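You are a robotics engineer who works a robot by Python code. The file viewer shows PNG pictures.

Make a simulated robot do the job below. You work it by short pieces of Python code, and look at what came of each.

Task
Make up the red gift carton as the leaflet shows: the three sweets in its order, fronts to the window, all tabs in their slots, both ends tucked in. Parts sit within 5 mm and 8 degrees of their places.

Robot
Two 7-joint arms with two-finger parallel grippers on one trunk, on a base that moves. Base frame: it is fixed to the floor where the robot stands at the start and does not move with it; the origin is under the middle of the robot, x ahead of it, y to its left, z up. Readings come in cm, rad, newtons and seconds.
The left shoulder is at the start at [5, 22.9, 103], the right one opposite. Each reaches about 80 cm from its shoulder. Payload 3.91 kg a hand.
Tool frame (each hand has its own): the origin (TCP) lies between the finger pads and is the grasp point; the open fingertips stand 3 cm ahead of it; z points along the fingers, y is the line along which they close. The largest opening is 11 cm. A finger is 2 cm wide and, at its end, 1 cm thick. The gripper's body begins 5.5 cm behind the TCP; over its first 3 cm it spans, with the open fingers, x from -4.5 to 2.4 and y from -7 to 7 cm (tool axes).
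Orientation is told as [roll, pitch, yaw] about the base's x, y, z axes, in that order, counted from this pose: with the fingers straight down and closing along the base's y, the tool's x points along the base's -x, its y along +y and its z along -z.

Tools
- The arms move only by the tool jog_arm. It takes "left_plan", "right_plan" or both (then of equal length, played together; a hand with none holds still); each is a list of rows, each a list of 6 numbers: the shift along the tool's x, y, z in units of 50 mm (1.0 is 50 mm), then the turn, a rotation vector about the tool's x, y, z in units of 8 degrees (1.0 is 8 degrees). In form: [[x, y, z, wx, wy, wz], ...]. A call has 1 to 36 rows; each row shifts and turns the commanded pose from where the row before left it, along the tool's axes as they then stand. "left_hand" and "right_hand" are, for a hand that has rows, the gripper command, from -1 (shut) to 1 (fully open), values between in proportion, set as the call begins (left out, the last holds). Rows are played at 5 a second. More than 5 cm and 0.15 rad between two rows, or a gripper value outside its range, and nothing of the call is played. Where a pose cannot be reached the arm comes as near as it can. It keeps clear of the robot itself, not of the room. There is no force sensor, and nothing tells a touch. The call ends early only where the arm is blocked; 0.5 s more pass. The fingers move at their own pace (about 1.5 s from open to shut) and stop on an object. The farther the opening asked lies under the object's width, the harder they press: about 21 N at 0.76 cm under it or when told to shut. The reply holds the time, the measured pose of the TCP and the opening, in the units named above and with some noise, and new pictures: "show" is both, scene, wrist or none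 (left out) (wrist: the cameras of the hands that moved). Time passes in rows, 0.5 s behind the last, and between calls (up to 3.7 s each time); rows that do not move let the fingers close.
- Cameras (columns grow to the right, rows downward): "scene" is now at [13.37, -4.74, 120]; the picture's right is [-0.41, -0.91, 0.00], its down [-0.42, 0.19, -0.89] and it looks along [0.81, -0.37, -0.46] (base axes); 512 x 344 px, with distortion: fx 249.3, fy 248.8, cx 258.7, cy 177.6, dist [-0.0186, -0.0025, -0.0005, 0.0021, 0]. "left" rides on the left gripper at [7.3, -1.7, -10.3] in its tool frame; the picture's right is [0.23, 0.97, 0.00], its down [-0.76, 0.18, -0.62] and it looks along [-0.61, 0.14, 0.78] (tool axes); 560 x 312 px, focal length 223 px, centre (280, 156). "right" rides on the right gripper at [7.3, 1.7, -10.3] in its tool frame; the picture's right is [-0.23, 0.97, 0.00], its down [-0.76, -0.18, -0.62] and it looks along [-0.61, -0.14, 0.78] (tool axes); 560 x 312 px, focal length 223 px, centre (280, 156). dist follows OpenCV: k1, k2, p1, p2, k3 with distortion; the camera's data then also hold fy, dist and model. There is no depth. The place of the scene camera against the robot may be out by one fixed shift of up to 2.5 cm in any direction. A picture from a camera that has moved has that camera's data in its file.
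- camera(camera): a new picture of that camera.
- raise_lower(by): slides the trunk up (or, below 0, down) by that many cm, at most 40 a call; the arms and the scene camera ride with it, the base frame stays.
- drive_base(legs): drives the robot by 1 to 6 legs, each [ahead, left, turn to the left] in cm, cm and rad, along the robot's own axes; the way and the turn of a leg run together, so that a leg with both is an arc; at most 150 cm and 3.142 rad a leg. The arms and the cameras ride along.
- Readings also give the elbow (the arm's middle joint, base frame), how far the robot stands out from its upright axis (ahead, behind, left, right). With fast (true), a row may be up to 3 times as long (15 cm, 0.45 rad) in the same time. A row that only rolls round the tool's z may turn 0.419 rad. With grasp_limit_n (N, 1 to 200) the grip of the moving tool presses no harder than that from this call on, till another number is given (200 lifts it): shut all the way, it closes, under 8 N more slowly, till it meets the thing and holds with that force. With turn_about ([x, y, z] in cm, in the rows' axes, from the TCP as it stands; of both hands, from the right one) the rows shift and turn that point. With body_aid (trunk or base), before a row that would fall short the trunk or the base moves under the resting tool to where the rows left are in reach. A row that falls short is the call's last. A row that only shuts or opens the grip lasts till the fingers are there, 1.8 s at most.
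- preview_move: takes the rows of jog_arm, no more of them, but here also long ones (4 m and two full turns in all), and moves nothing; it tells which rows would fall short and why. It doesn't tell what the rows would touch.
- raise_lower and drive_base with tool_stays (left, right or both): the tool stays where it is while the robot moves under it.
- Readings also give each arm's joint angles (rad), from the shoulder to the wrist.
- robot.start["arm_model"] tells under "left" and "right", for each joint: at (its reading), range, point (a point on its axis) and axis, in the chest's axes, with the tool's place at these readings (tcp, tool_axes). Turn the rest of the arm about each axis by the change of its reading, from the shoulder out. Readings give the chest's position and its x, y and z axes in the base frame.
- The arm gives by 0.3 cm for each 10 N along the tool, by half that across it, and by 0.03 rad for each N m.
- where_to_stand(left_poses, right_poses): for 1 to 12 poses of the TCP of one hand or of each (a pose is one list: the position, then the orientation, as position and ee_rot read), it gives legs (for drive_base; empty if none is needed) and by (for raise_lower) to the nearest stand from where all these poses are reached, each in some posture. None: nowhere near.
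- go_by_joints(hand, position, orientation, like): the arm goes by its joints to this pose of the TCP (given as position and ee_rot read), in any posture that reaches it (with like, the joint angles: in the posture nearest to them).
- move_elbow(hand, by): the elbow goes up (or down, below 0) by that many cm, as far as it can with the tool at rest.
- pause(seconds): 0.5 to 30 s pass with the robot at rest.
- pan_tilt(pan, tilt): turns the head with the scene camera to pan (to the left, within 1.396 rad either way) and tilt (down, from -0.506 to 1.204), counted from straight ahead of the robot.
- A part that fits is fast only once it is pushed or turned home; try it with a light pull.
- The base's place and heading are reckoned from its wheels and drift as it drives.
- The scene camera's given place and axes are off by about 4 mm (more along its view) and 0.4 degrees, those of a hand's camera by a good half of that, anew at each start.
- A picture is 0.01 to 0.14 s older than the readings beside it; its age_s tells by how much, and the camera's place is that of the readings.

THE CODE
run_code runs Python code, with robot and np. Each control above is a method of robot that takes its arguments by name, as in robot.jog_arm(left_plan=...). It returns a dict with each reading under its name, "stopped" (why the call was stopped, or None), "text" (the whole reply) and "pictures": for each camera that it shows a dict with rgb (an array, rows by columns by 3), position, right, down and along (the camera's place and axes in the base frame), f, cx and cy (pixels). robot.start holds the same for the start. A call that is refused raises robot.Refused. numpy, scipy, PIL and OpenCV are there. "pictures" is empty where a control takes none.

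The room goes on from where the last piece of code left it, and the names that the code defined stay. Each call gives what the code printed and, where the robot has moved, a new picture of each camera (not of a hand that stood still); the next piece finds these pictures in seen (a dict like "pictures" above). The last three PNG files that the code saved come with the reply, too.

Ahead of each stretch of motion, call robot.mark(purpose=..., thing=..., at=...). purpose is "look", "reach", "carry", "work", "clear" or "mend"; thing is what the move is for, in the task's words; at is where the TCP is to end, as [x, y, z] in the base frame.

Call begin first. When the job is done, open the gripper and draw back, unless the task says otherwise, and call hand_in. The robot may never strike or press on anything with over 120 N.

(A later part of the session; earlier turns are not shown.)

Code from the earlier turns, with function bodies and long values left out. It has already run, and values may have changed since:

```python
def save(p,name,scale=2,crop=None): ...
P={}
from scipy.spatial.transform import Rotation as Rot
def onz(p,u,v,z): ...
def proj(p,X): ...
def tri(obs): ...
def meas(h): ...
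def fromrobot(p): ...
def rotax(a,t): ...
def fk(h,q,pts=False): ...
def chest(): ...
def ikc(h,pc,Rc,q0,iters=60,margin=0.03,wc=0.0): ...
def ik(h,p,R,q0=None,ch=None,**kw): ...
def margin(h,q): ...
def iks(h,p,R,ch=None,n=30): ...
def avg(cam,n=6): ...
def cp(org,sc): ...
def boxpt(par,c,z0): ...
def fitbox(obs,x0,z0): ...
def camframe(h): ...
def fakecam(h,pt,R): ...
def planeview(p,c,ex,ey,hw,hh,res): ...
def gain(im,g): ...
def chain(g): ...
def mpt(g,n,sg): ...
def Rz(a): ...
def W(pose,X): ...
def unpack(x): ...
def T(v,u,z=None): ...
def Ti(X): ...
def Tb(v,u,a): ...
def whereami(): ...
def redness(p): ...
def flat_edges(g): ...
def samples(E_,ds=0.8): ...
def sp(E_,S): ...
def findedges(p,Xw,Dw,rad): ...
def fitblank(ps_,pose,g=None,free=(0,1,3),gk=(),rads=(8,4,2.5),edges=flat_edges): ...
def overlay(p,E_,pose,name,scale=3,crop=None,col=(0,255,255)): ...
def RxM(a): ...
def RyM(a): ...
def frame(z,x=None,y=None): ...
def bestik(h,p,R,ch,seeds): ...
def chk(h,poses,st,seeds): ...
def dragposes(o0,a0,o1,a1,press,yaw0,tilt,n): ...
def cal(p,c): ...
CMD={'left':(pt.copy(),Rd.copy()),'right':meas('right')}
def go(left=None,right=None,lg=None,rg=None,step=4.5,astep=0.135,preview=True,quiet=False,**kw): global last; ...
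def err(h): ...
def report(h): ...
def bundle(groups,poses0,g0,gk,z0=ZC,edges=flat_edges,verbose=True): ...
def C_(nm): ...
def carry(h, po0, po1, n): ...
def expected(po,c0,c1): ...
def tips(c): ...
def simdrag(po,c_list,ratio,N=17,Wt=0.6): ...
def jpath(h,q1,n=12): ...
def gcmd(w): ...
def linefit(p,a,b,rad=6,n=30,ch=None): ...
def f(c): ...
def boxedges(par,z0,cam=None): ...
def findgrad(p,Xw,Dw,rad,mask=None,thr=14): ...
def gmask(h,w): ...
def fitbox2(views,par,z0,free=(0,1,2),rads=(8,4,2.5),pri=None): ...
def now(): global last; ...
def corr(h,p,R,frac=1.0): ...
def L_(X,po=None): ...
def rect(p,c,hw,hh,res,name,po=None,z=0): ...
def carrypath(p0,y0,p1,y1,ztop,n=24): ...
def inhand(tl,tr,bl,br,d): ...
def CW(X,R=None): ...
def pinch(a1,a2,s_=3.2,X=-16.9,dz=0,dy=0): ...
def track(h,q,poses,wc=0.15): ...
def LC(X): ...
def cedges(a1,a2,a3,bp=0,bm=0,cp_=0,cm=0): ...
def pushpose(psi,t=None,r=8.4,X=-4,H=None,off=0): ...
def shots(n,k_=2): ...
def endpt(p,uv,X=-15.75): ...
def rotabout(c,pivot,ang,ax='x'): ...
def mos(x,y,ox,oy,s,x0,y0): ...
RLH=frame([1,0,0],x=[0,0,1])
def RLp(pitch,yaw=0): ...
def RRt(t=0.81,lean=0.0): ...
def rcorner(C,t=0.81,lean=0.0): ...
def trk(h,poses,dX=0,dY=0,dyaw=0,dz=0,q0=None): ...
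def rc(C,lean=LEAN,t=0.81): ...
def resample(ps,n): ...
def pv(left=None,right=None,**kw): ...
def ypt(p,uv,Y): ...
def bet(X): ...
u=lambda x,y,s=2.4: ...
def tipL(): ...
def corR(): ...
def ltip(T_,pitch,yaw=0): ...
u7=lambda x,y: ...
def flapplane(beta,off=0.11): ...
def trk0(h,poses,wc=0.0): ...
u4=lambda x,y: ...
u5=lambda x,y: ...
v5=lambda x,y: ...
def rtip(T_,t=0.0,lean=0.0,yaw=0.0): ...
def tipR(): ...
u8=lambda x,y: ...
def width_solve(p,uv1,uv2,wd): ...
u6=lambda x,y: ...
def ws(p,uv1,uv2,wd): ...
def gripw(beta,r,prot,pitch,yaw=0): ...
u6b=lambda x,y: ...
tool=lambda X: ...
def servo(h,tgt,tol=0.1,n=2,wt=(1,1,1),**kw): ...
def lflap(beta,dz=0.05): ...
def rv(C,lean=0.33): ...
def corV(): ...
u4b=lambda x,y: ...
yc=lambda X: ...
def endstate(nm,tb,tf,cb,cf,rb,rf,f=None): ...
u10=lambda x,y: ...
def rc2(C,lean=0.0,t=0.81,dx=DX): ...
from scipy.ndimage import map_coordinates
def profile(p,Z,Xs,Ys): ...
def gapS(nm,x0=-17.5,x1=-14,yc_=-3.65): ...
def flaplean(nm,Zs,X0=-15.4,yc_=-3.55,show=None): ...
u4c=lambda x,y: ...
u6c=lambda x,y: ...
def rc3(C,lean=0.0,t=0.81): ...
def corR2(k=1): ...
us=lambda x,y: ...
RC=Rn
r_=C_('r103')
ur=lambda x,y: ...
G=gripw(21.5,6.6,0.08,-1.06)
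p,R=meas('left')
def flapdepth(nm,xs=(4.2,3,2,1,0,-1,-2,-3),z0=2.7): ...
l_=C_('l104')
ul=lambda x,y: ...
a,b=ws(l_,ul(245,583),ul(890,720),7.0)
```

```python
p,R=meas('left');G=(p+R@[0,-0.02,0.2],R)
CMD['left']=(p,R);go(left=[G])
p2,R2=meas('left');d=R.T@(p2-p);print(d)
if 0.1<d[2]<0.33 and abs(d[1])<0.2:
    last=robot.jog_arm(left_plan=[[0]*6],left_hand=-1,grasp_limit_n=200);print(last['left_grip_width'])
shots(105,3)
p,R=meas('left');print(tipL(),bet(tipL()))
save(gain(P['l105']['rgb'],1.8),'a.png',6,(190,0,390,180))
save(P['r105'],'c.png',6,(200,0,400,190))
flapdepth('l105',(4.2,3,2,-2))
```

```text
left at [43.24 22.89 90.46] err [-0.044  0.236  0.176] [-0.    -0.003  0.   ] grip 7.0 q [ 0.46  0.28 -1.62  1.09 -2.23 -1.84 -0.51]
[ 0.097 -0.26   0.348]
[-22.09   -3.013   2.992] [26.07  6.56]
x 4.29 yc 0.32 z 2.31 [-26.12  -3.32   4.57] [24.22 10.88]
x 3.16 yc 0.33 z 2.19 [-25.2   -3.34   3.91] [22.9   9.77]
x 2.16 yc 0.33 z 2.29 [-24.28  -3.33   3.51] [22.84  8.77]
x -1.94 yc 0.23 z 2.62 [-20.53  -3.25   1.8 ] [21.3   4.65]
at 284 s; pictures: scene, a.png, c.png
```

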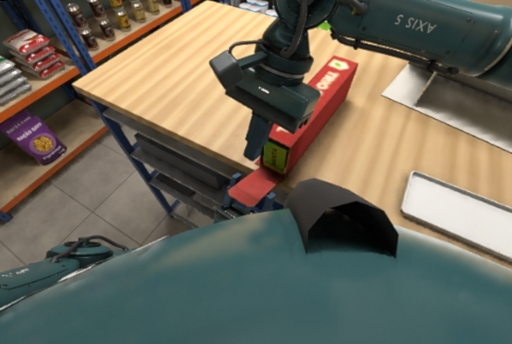

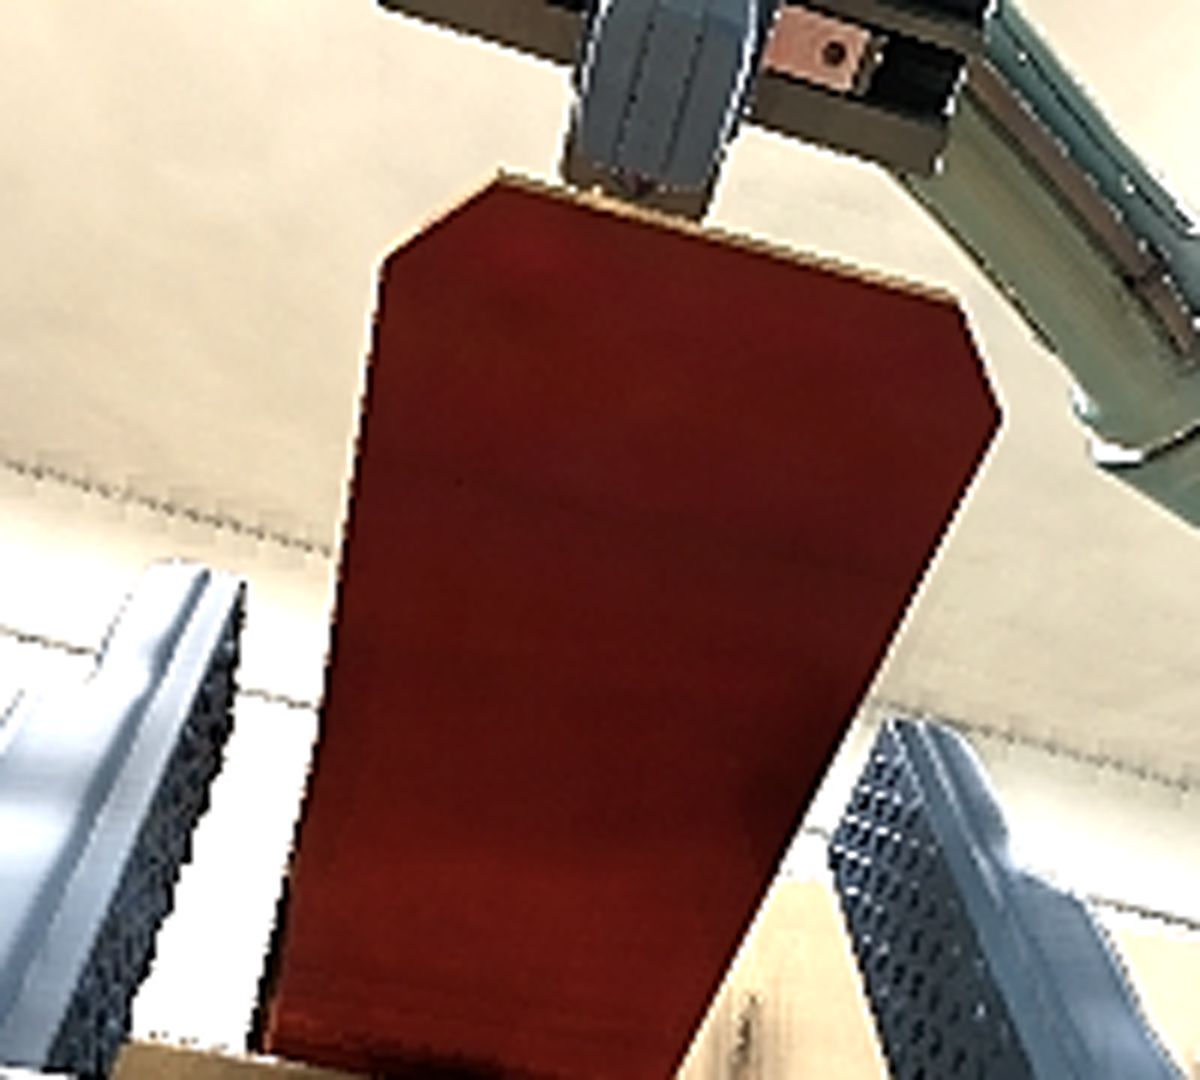

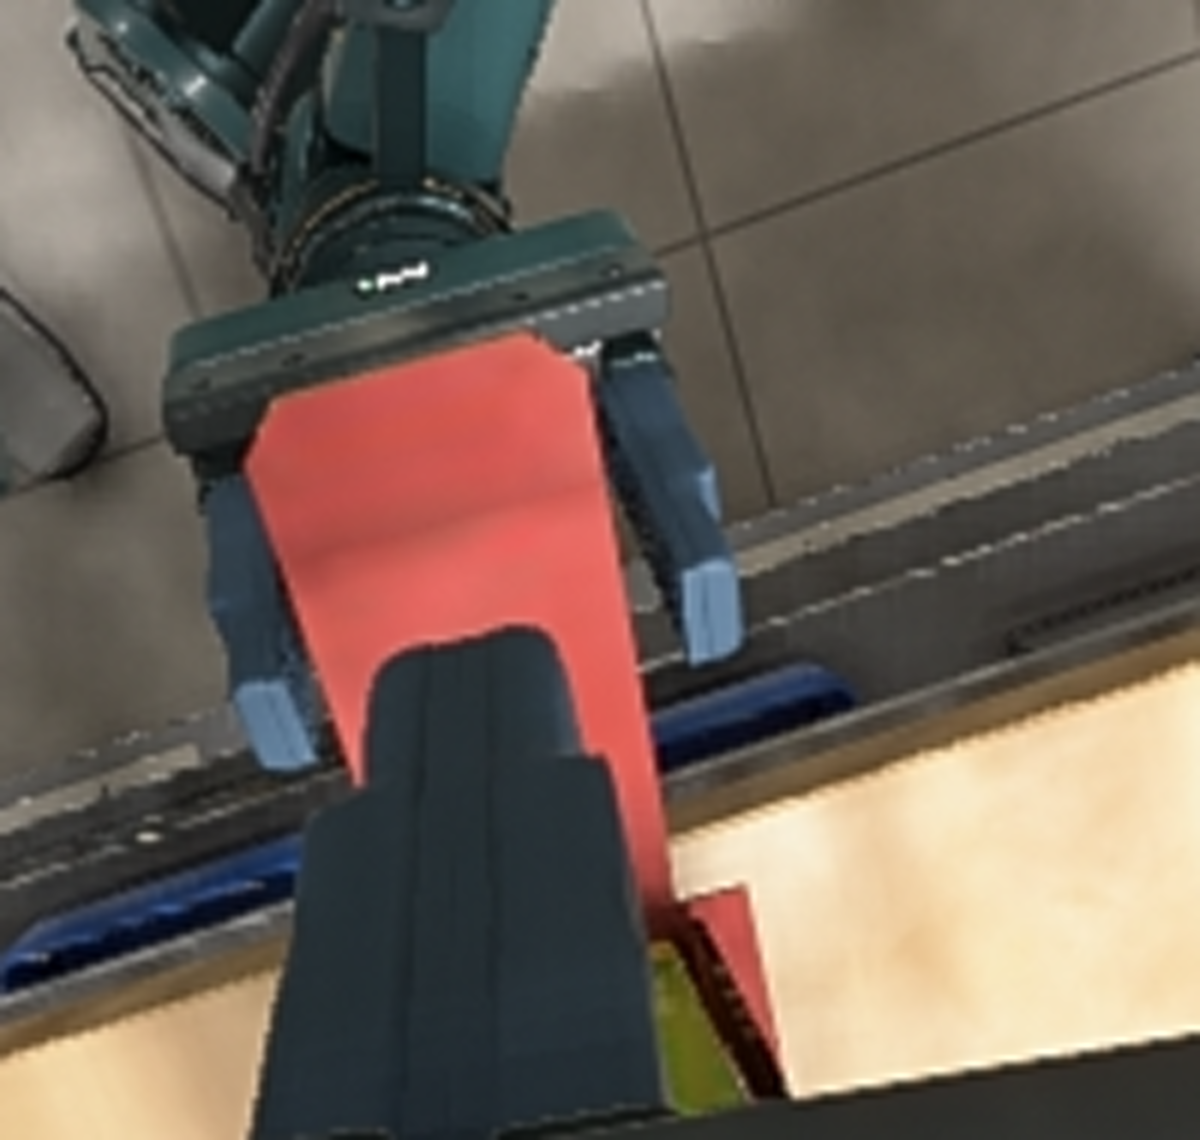

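```python
last=robot.jog_arm(left_plan=[[0]*6],left_hand=-1,grasp_limit_n=200);print(last['left_grip_width'])
shots(106,3)
p,R=meas('left');print(tipL(),bet(tipL()),Rot.from_matrix(RC.T@R@RLH.T).as_euler('xyz'))
save(gain(P['l106']['rgb'],1.8),'a.png',6,(190,0,390,180))
save(P['r106'],'c.png',6,(200,0,400,190))
flapdepth('l106',(4.2,3.6,3,2.4,-1.8))
```

```text
5.48
[-22.091  -3.023   2.992] [26.07  6.56] [-0.008 -1.062  0.005]
x 4.36 yc 0.12 z 2.00 [-26.34  -3.13   4.33] [22.62 10.98]
x 3.77 yc 0.12 z 2.06 [-25.8   -3.14   4.1 ] [22.59 10.39]
x 3.17 yc 0.12 z 2.16 [-25.22  -3.14   3.89] [22.74  9.78]
x 2.56 yc 0.12 z 2.26 [-24.64  -3.14   3.68] [22.92  9.17]
x -1.86 yc 0.13 z 2.79 [-20.52  -3.16   1.99] [23.49  4.71]
at 285 s; pictures: scene, left, a.png, c.png
```

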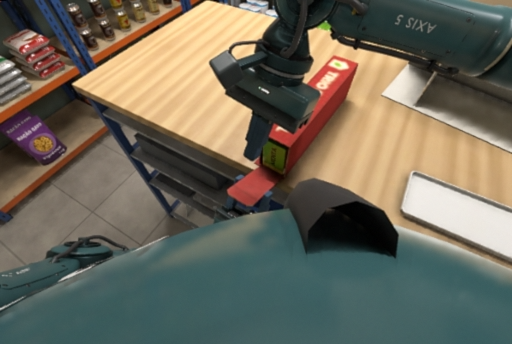

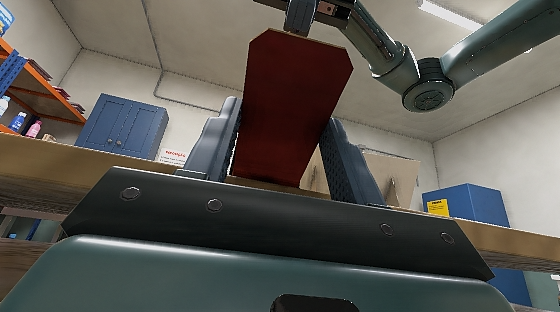

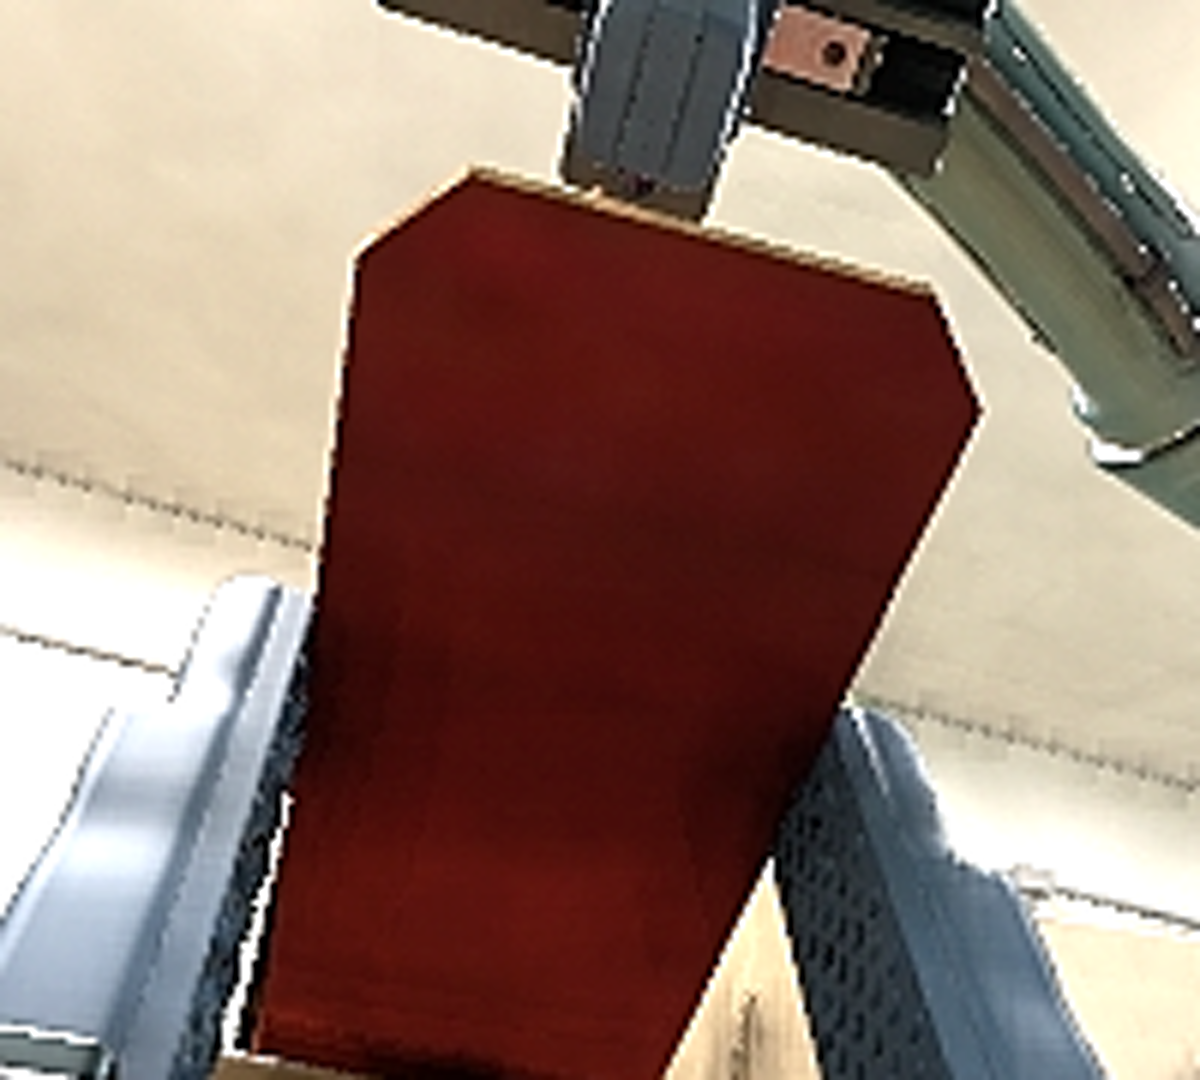

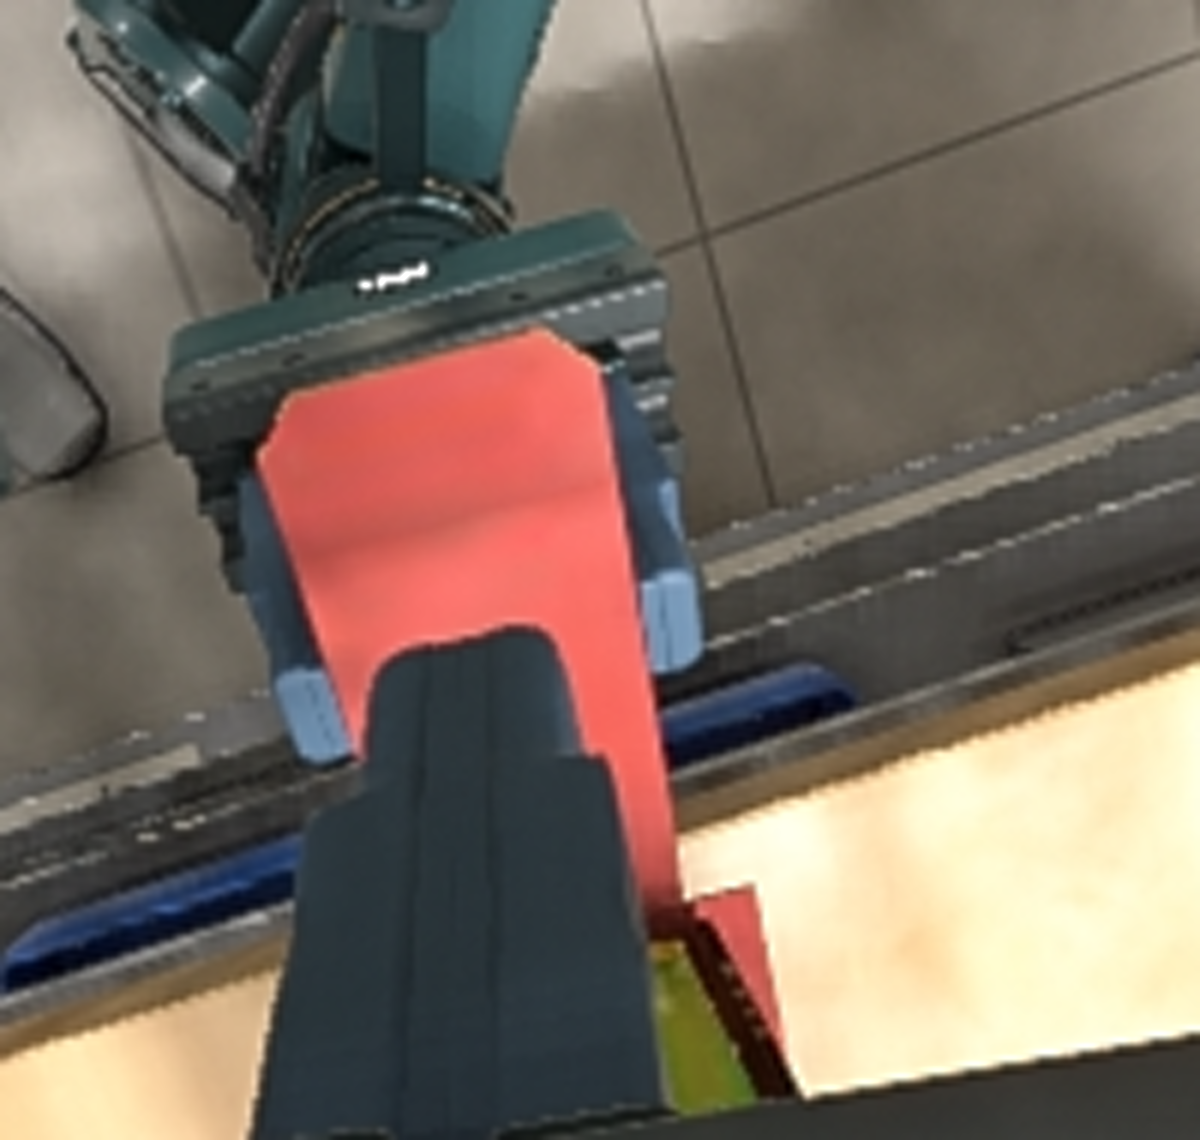

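```python
LG=meas('left');B0=22.3;CMD['left']=LG
Lw=[lflap(b,0.0) for b in np.linspace(B0,70,11)[1:]]
robot.mark(purpose='work',thing='second end flap of the gift carton',at=list(map(float,Lw[-1][0])))
go(left=Lw)
shots(107,3)
p,R=meas('left');print(tipL(),bet(tipL()),Rot.from_matrix(RC.T@R@RLH.T).as_euler('xyz'),corR2(0.2))
save(P['s107'],'a.png',7,(200,70,370,230))
save(gain(P['l107']['rgb'],1.4),'b.png',6,(190,0,390,180))
save(P['r107'],'c.png',6,(200,0,400,190))
```

```text
left at [45.67 23.27 95.8 ] err [-0.163  0.032  0.039] [ 0.003 -0.003 -0.002] grip 5.48 q [ 0.45  0.71 -1.52  2.03 -1.52 -0.96 -1.14]
[-18.222  -2.977   6.469] [72.36  6.67] [-0.001 -0.233 -0.   ] [-21.826  -3.473  12.077]
at 287 s; pictures: scene, left, a.png, b.png, c.png
```

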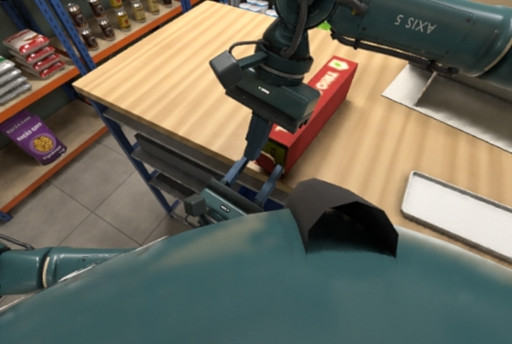

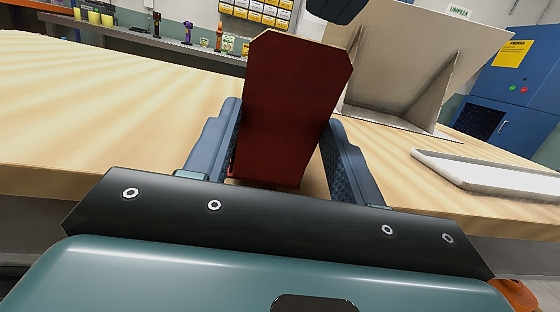

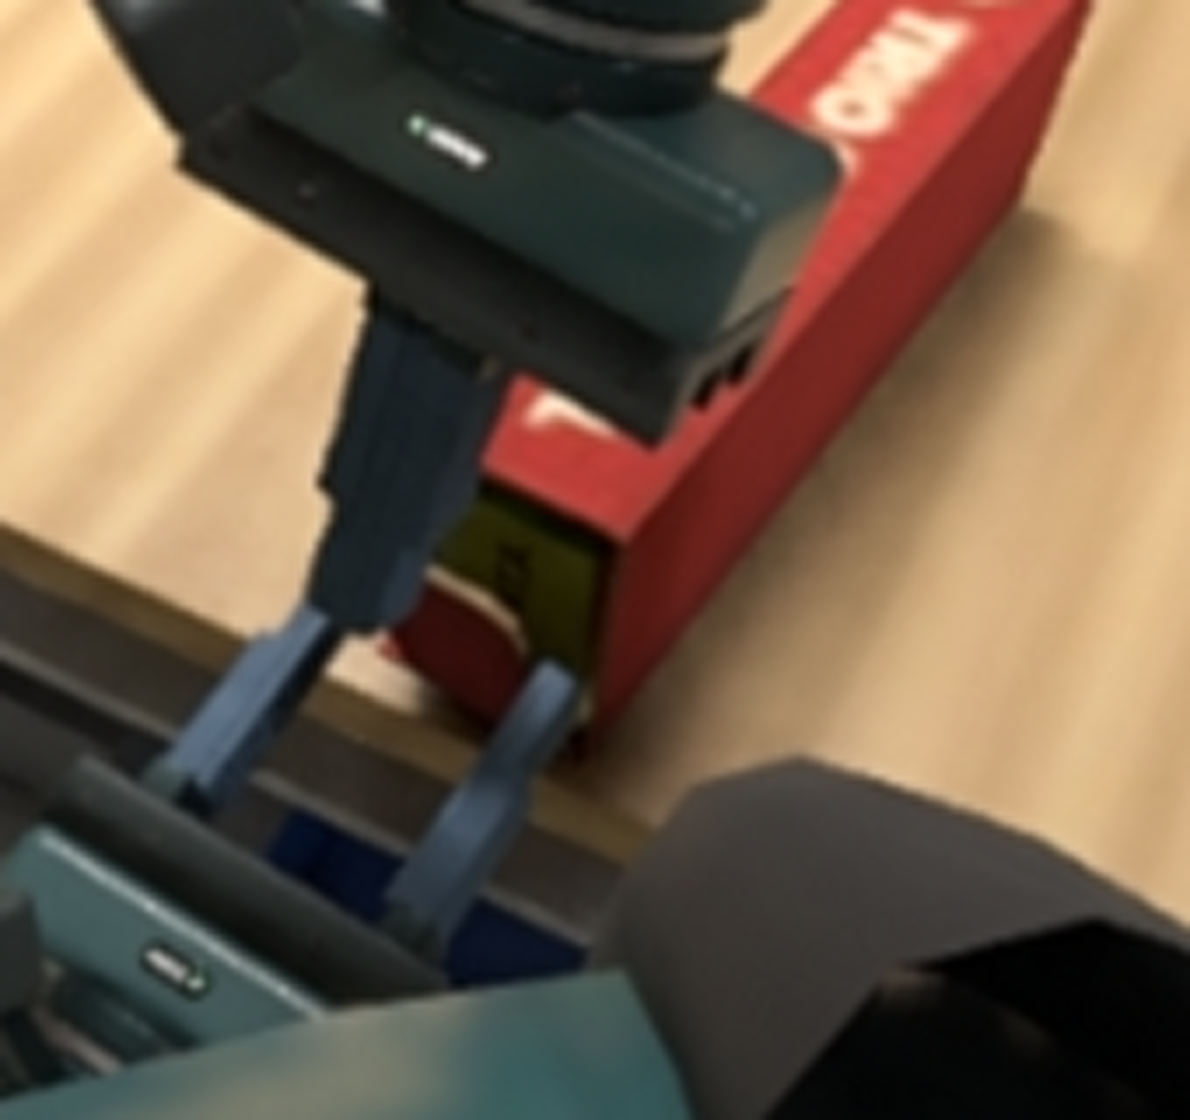

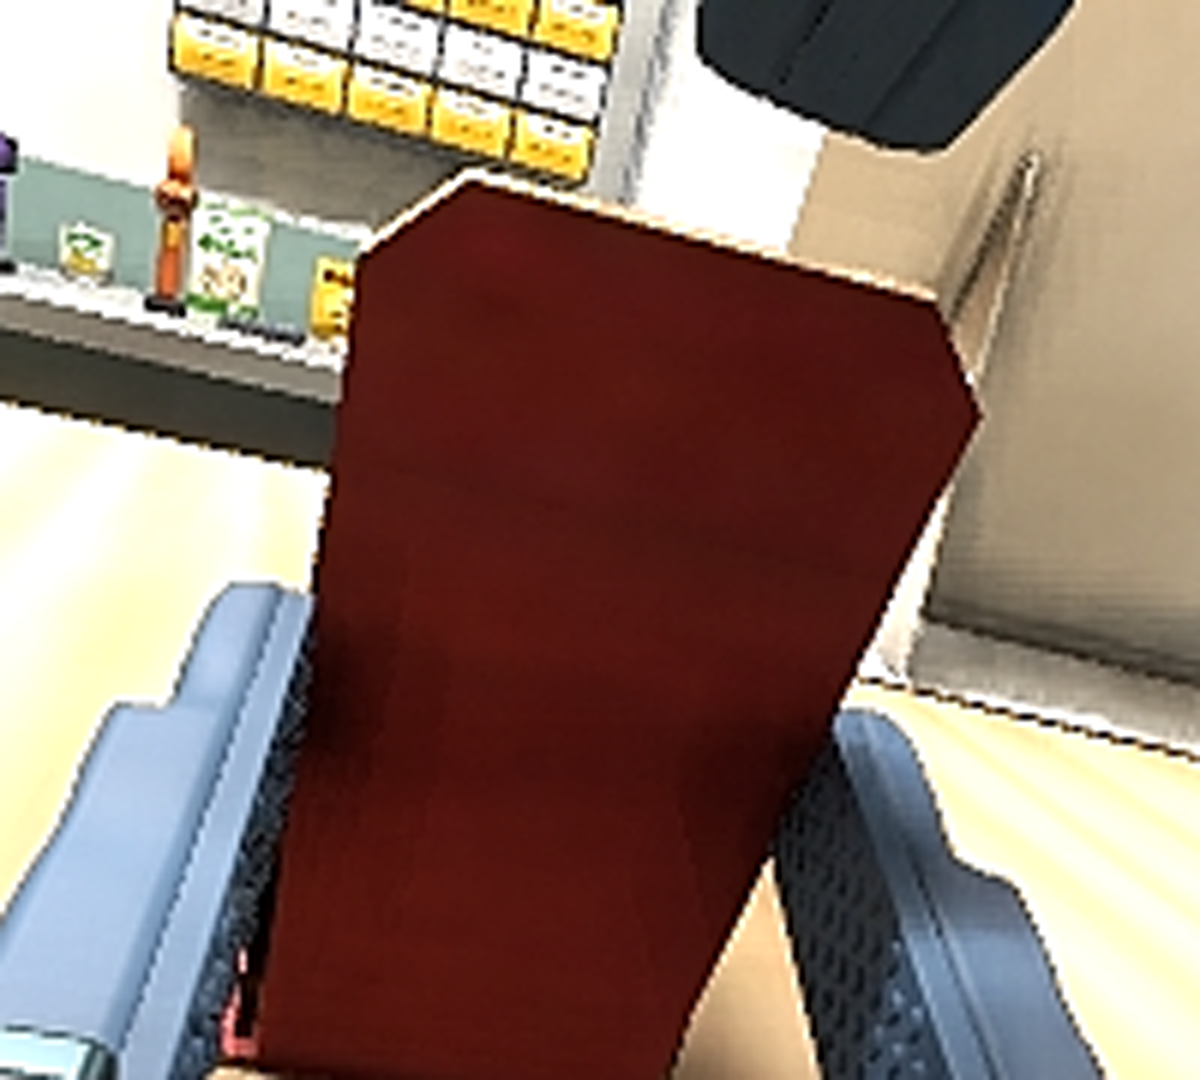

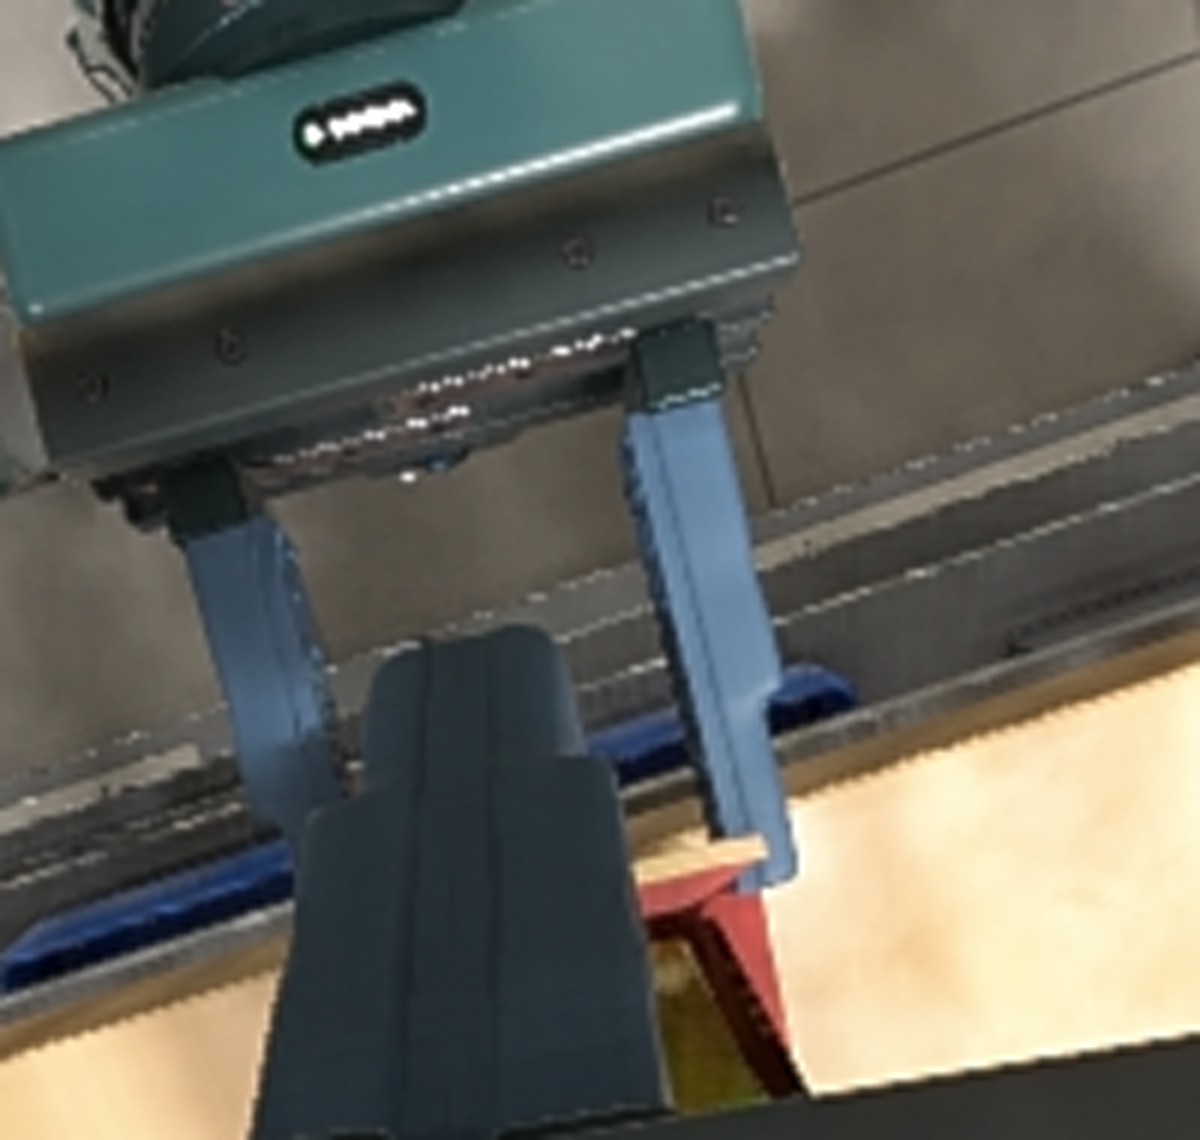

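```python
l_=C_('l107');r_=C_('r107');s_=C_('s107');p,R=meas('left')
flapdepth('l107',(4.2,3.6,3,2.4))
a,b=ws(l_,ul(330,460),ul(893,582),5.62);print('crease',a,b,tool(a),tool(b))
a,b=ws(l_,ul(357,258),ul(982,412),5.62);print('cham',a,b,tool(a),tool(b))
X,e=tri([(l_,*ul(357,258)),(r_,*ur(762,836))]);print(LC(X),e)
def crs():
    p,R=meas('left');return LC(p+R@[2.95,0.12,2.3]).round(2)
print(crs())
us7=lambda x,y:mos(x,y,0,0,7,200,70)
print('top -Y corner',LC(onz(s_,*us7(624,540),100.05)))
# right fingertip as the left camera sees it
pr,Rr=meas('right')
for q in([-1,1,2.9],[-1,-1,2.9],[1,1,2.9],[1,-1,2.9]):
    X=pr+Rr@q;print(q,LC(X).round(2),((proj(l_,X[None])[0]-[190,0]+0.5)*6).round())
```

```text
x 4.35 yc 0.16 z 2.07 [-20.03  -3.13  10.51] [69.78 11.08]
x 3.74 yc 0.16 z 2.19 [-19.78  -3.13   9.95] [70.01 10.47]
x 3.14 yc 0.16 z 2.26 [-19.57  -3.13   9.38] [70.03  9.86]
x 2.54 yc 0.16 z 2.34 [-19.36  -3.13   8.81] [70.06  9.25]
crease [-19.32  -0.3    8.88] [-19.31  -5.92   8.95] [ 2.6  -2.67  2.39] [2.66 2.95 2.41]
cham [-20.06  -0.33  10.6 ] [-20.06  -5.95  10.63] [ 4.45 -2.64  2.06] [4.47 2.98 2.07]
[-20.38   -0.165  10.624] [0.18453268921993096, 0.18453268921993843]
[-19.49  -3.09   9.2 ]
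top -Y corner [-15.676  -6.656  10.05 ]
[-1, 1, 2.9] [-21.79  -2.28  12.19] [659.  71.]
[-1, -1, 2.9] [-21.85  -4.27  12.  ] [921. 176.]
[1, 1, 2.9] [-23.67  -2.28  12.85] [ 737. -123.]
[1, -1, 2.9] [-23.74  -4.27  12.66] [1064.   17.]
at 287 s; pictures: none, as the robot has not moved
```

```python
CMD['right']=meas('right');Yc=-3.35
Rw=[rc3([x,Yc,z],0.33,0.1)+(0.8,) for x,z in[(-20.9,11.05),(-18.9,10.45),(-18.25,9.85),(-17.95,9.25)]]
robot.mark(purpose='work',thing='tongue of the second end flap',at=list(map(float,Rw[-1][0])))
go(right=Rw)
shots(108,3)
print(crs(),corR2(0.2))
save(P['s108'],'a.png',7,(200,70,370,230))
save(gain(P['l108']['rgb'],1.4),'b.png',6,(190,0,390,180))
save(P['r108'],'c.png',6,(200,20,400,210))
```

```text
right at [ 48.63  23.3  102.63] err [-0.164  0.068  0.307] [-0.004 -0.005  0.004] grip 0.01 q [ 1.41  0.35 -1.41  1.7  -1.42  1.5  -1.24]
[-19.5   -3.11   9.19] [-18.091  -3.275   9.557]
at 289 s; pictures: scene, right, a.png, b.png, c.png
```

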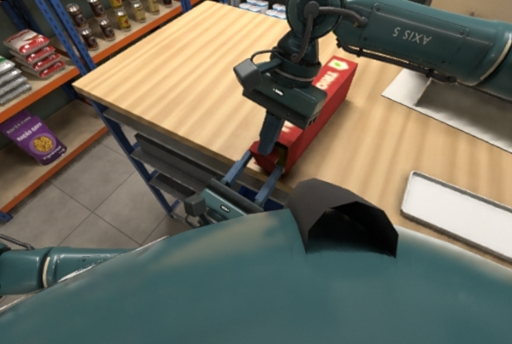

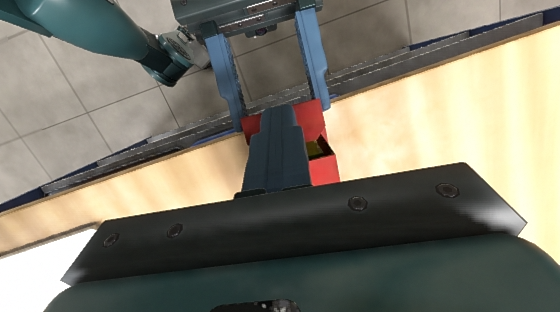

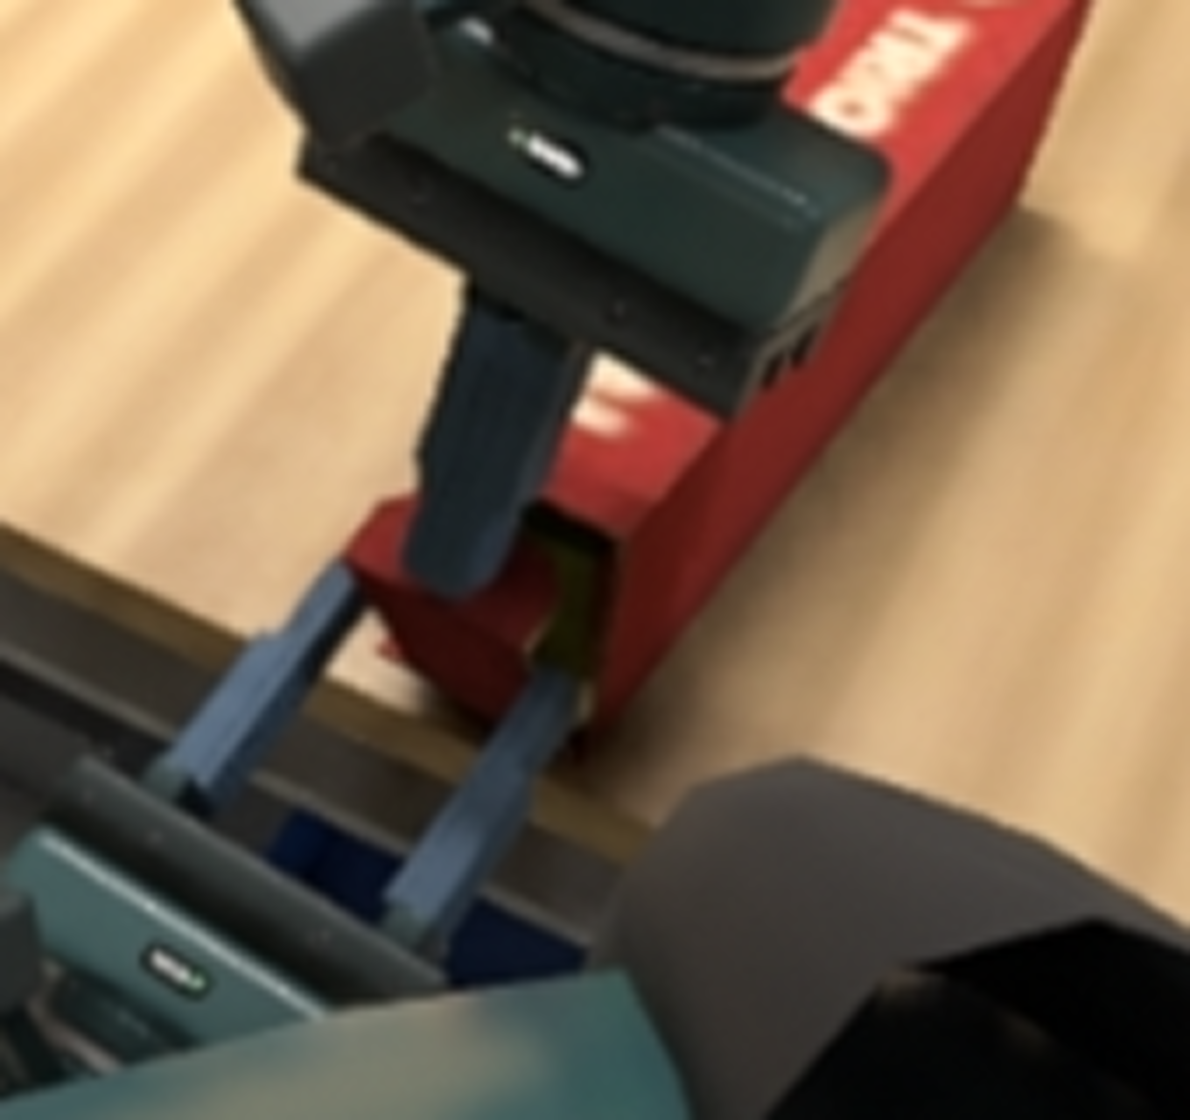

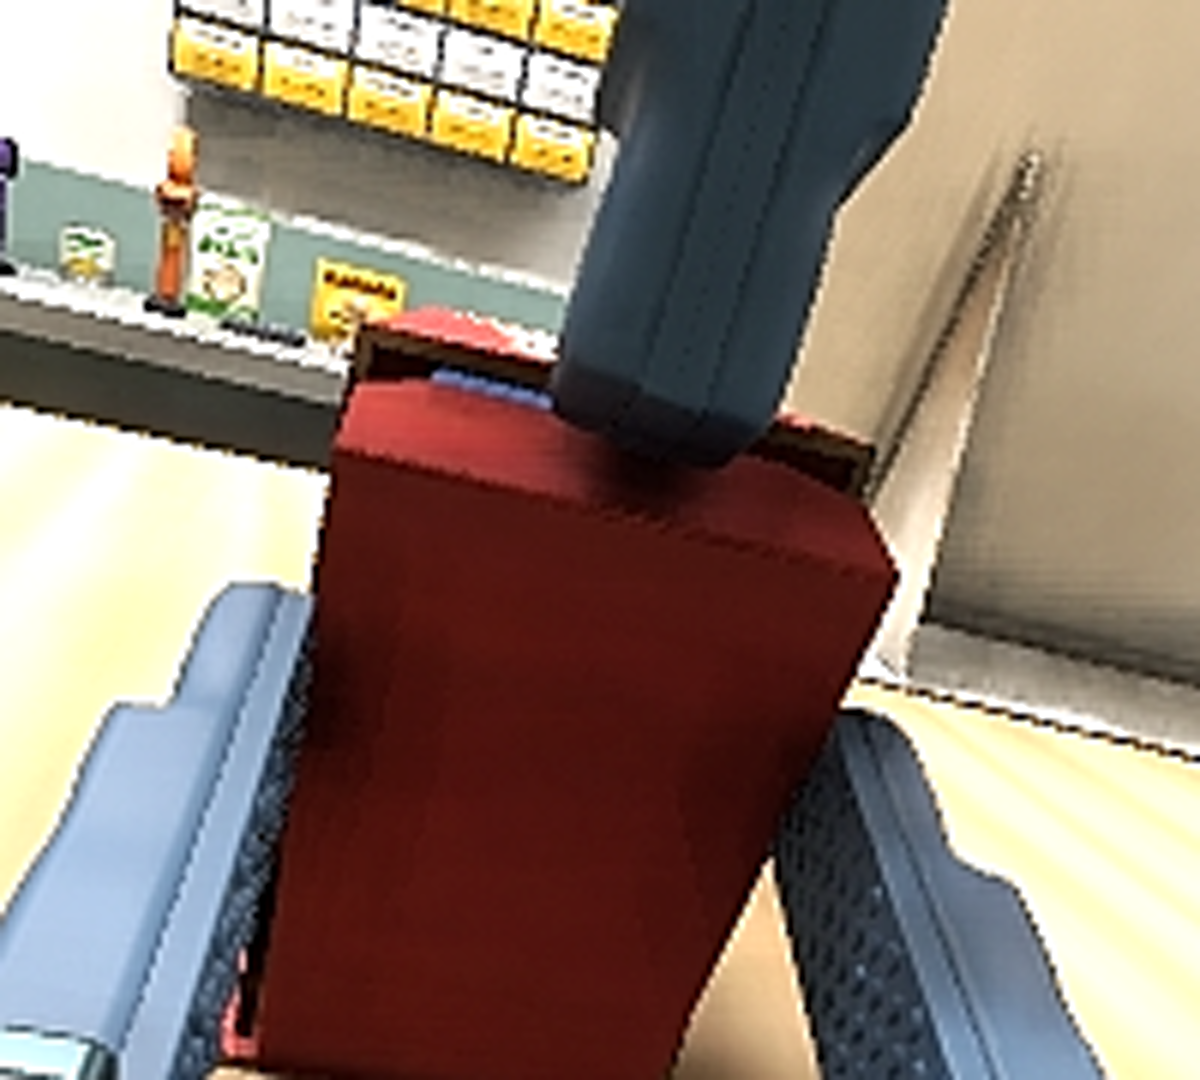

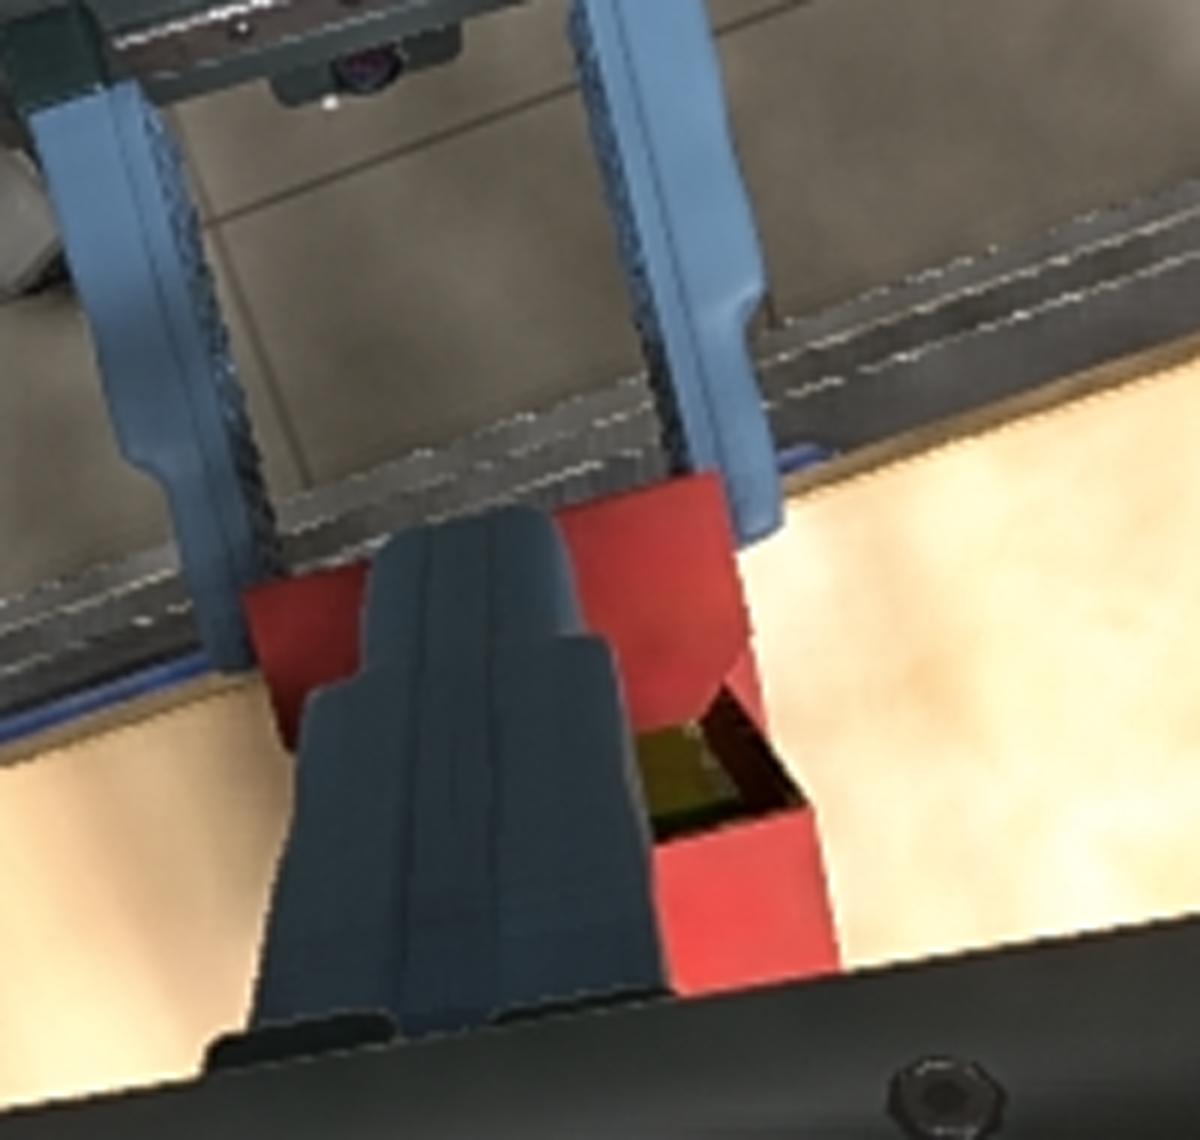

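```python
l_=C_('l108');r_=C_('r108');s_=C_('s108');ur=lambda x,y:mos(x,y,0,0,6,200,20)
for nm,obs in dict(creaseP=[(l_,*ul(333,446)),(r_,*ur(718,470))],creaseM=[(l_,*ul(899,575)),(r_,*ur(243,595))],chamP=[(l_,*ul(359,383)),(r_,*ur(746,641))],tipP=[(l_,*ul(432,381)),(r_,*ur(697,718))],topP=[(l_,*ul(359,324)),(r_,*ur(809,805))]).items():
    X,e=tri(obs);print(nm,LC(X).round(2),np.round(e,2))
print(ws(l_,ul(359,324),ul(874,449),6.4),ws(l_,ul(333,446),ul(899,575),5.62),ws(l_,ul(359,383),ul(866,505),5.62))
```

```text
creaseP [-19.73  -0.22   9.07] [0.14 0.14]
creaseM [-19.74  -5.77   9.07] [0.06 0.06]
chamP [-17.83  -0.3    9.51] [0.09 0.09]
tipP [-17.12  -1.02   9.65] [0.08 0.08]
topP [-15.87  -0.05  10.  ] [0.12 0.12]
(array([-15.41,  -0.14,   9.97]), array([-15.41,  -6.54,   9.99])) (array([-19.38,  -0.34,   9.01]), array([-19.38,  -5.96,   9.04])) (array([-17.54,  -0.37,   9.48]), array([-17.54,  -5.99,   9.48]))
at 289 s; pictures: none, as the robot has not moved
```

```python
CMD['right']=meas('right')
Lw=[lflap(b,0.0) for b in(71,73,75)]
Rw=[rc3([x,-3.3,z],0.33,0.1) for x,z in[(-17.85,9.35),(-17.45,9.35),(-17.1,9.38)]]
robot.mark(purpose='work',thing='tongue of the second end flap',at=list(map(float,Rw[-1][0])))
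go(left=Lw,right=Rw)
shots(109,3)
print(crs(),corR2(0.2))
save(P['s109'],'a.png',7,(200,70,370,230))
save(gain(P['l109']['rgb'],1.4),'b.png',6,(190,0,390,180))
save(P['r109'],'c.png',6,(200,20,400,210))
```

```text
left at [46.14 23.34 96.11] err [-0.195  0.033 -0.039] [ 0.004 -0.004 -0.004] grip 5.48 q [ 0.48  0.72 -1.51  2.09 -1.35 -0.92 -1.26]
right at [ 49.78  23.4  102.24] err [ 0.151  0.002 -0.213] [0.003 0.003 0.002] grip 0.01 q [ 1.4   0.37 -1.41  1.67 -1.42  1.5  -1.28]
[-18.73  -3.09   9.36] [-16.957  -3.306   9.168]
at 290 s; pictures: scene, right, left, a.png, b.png, c.png
```

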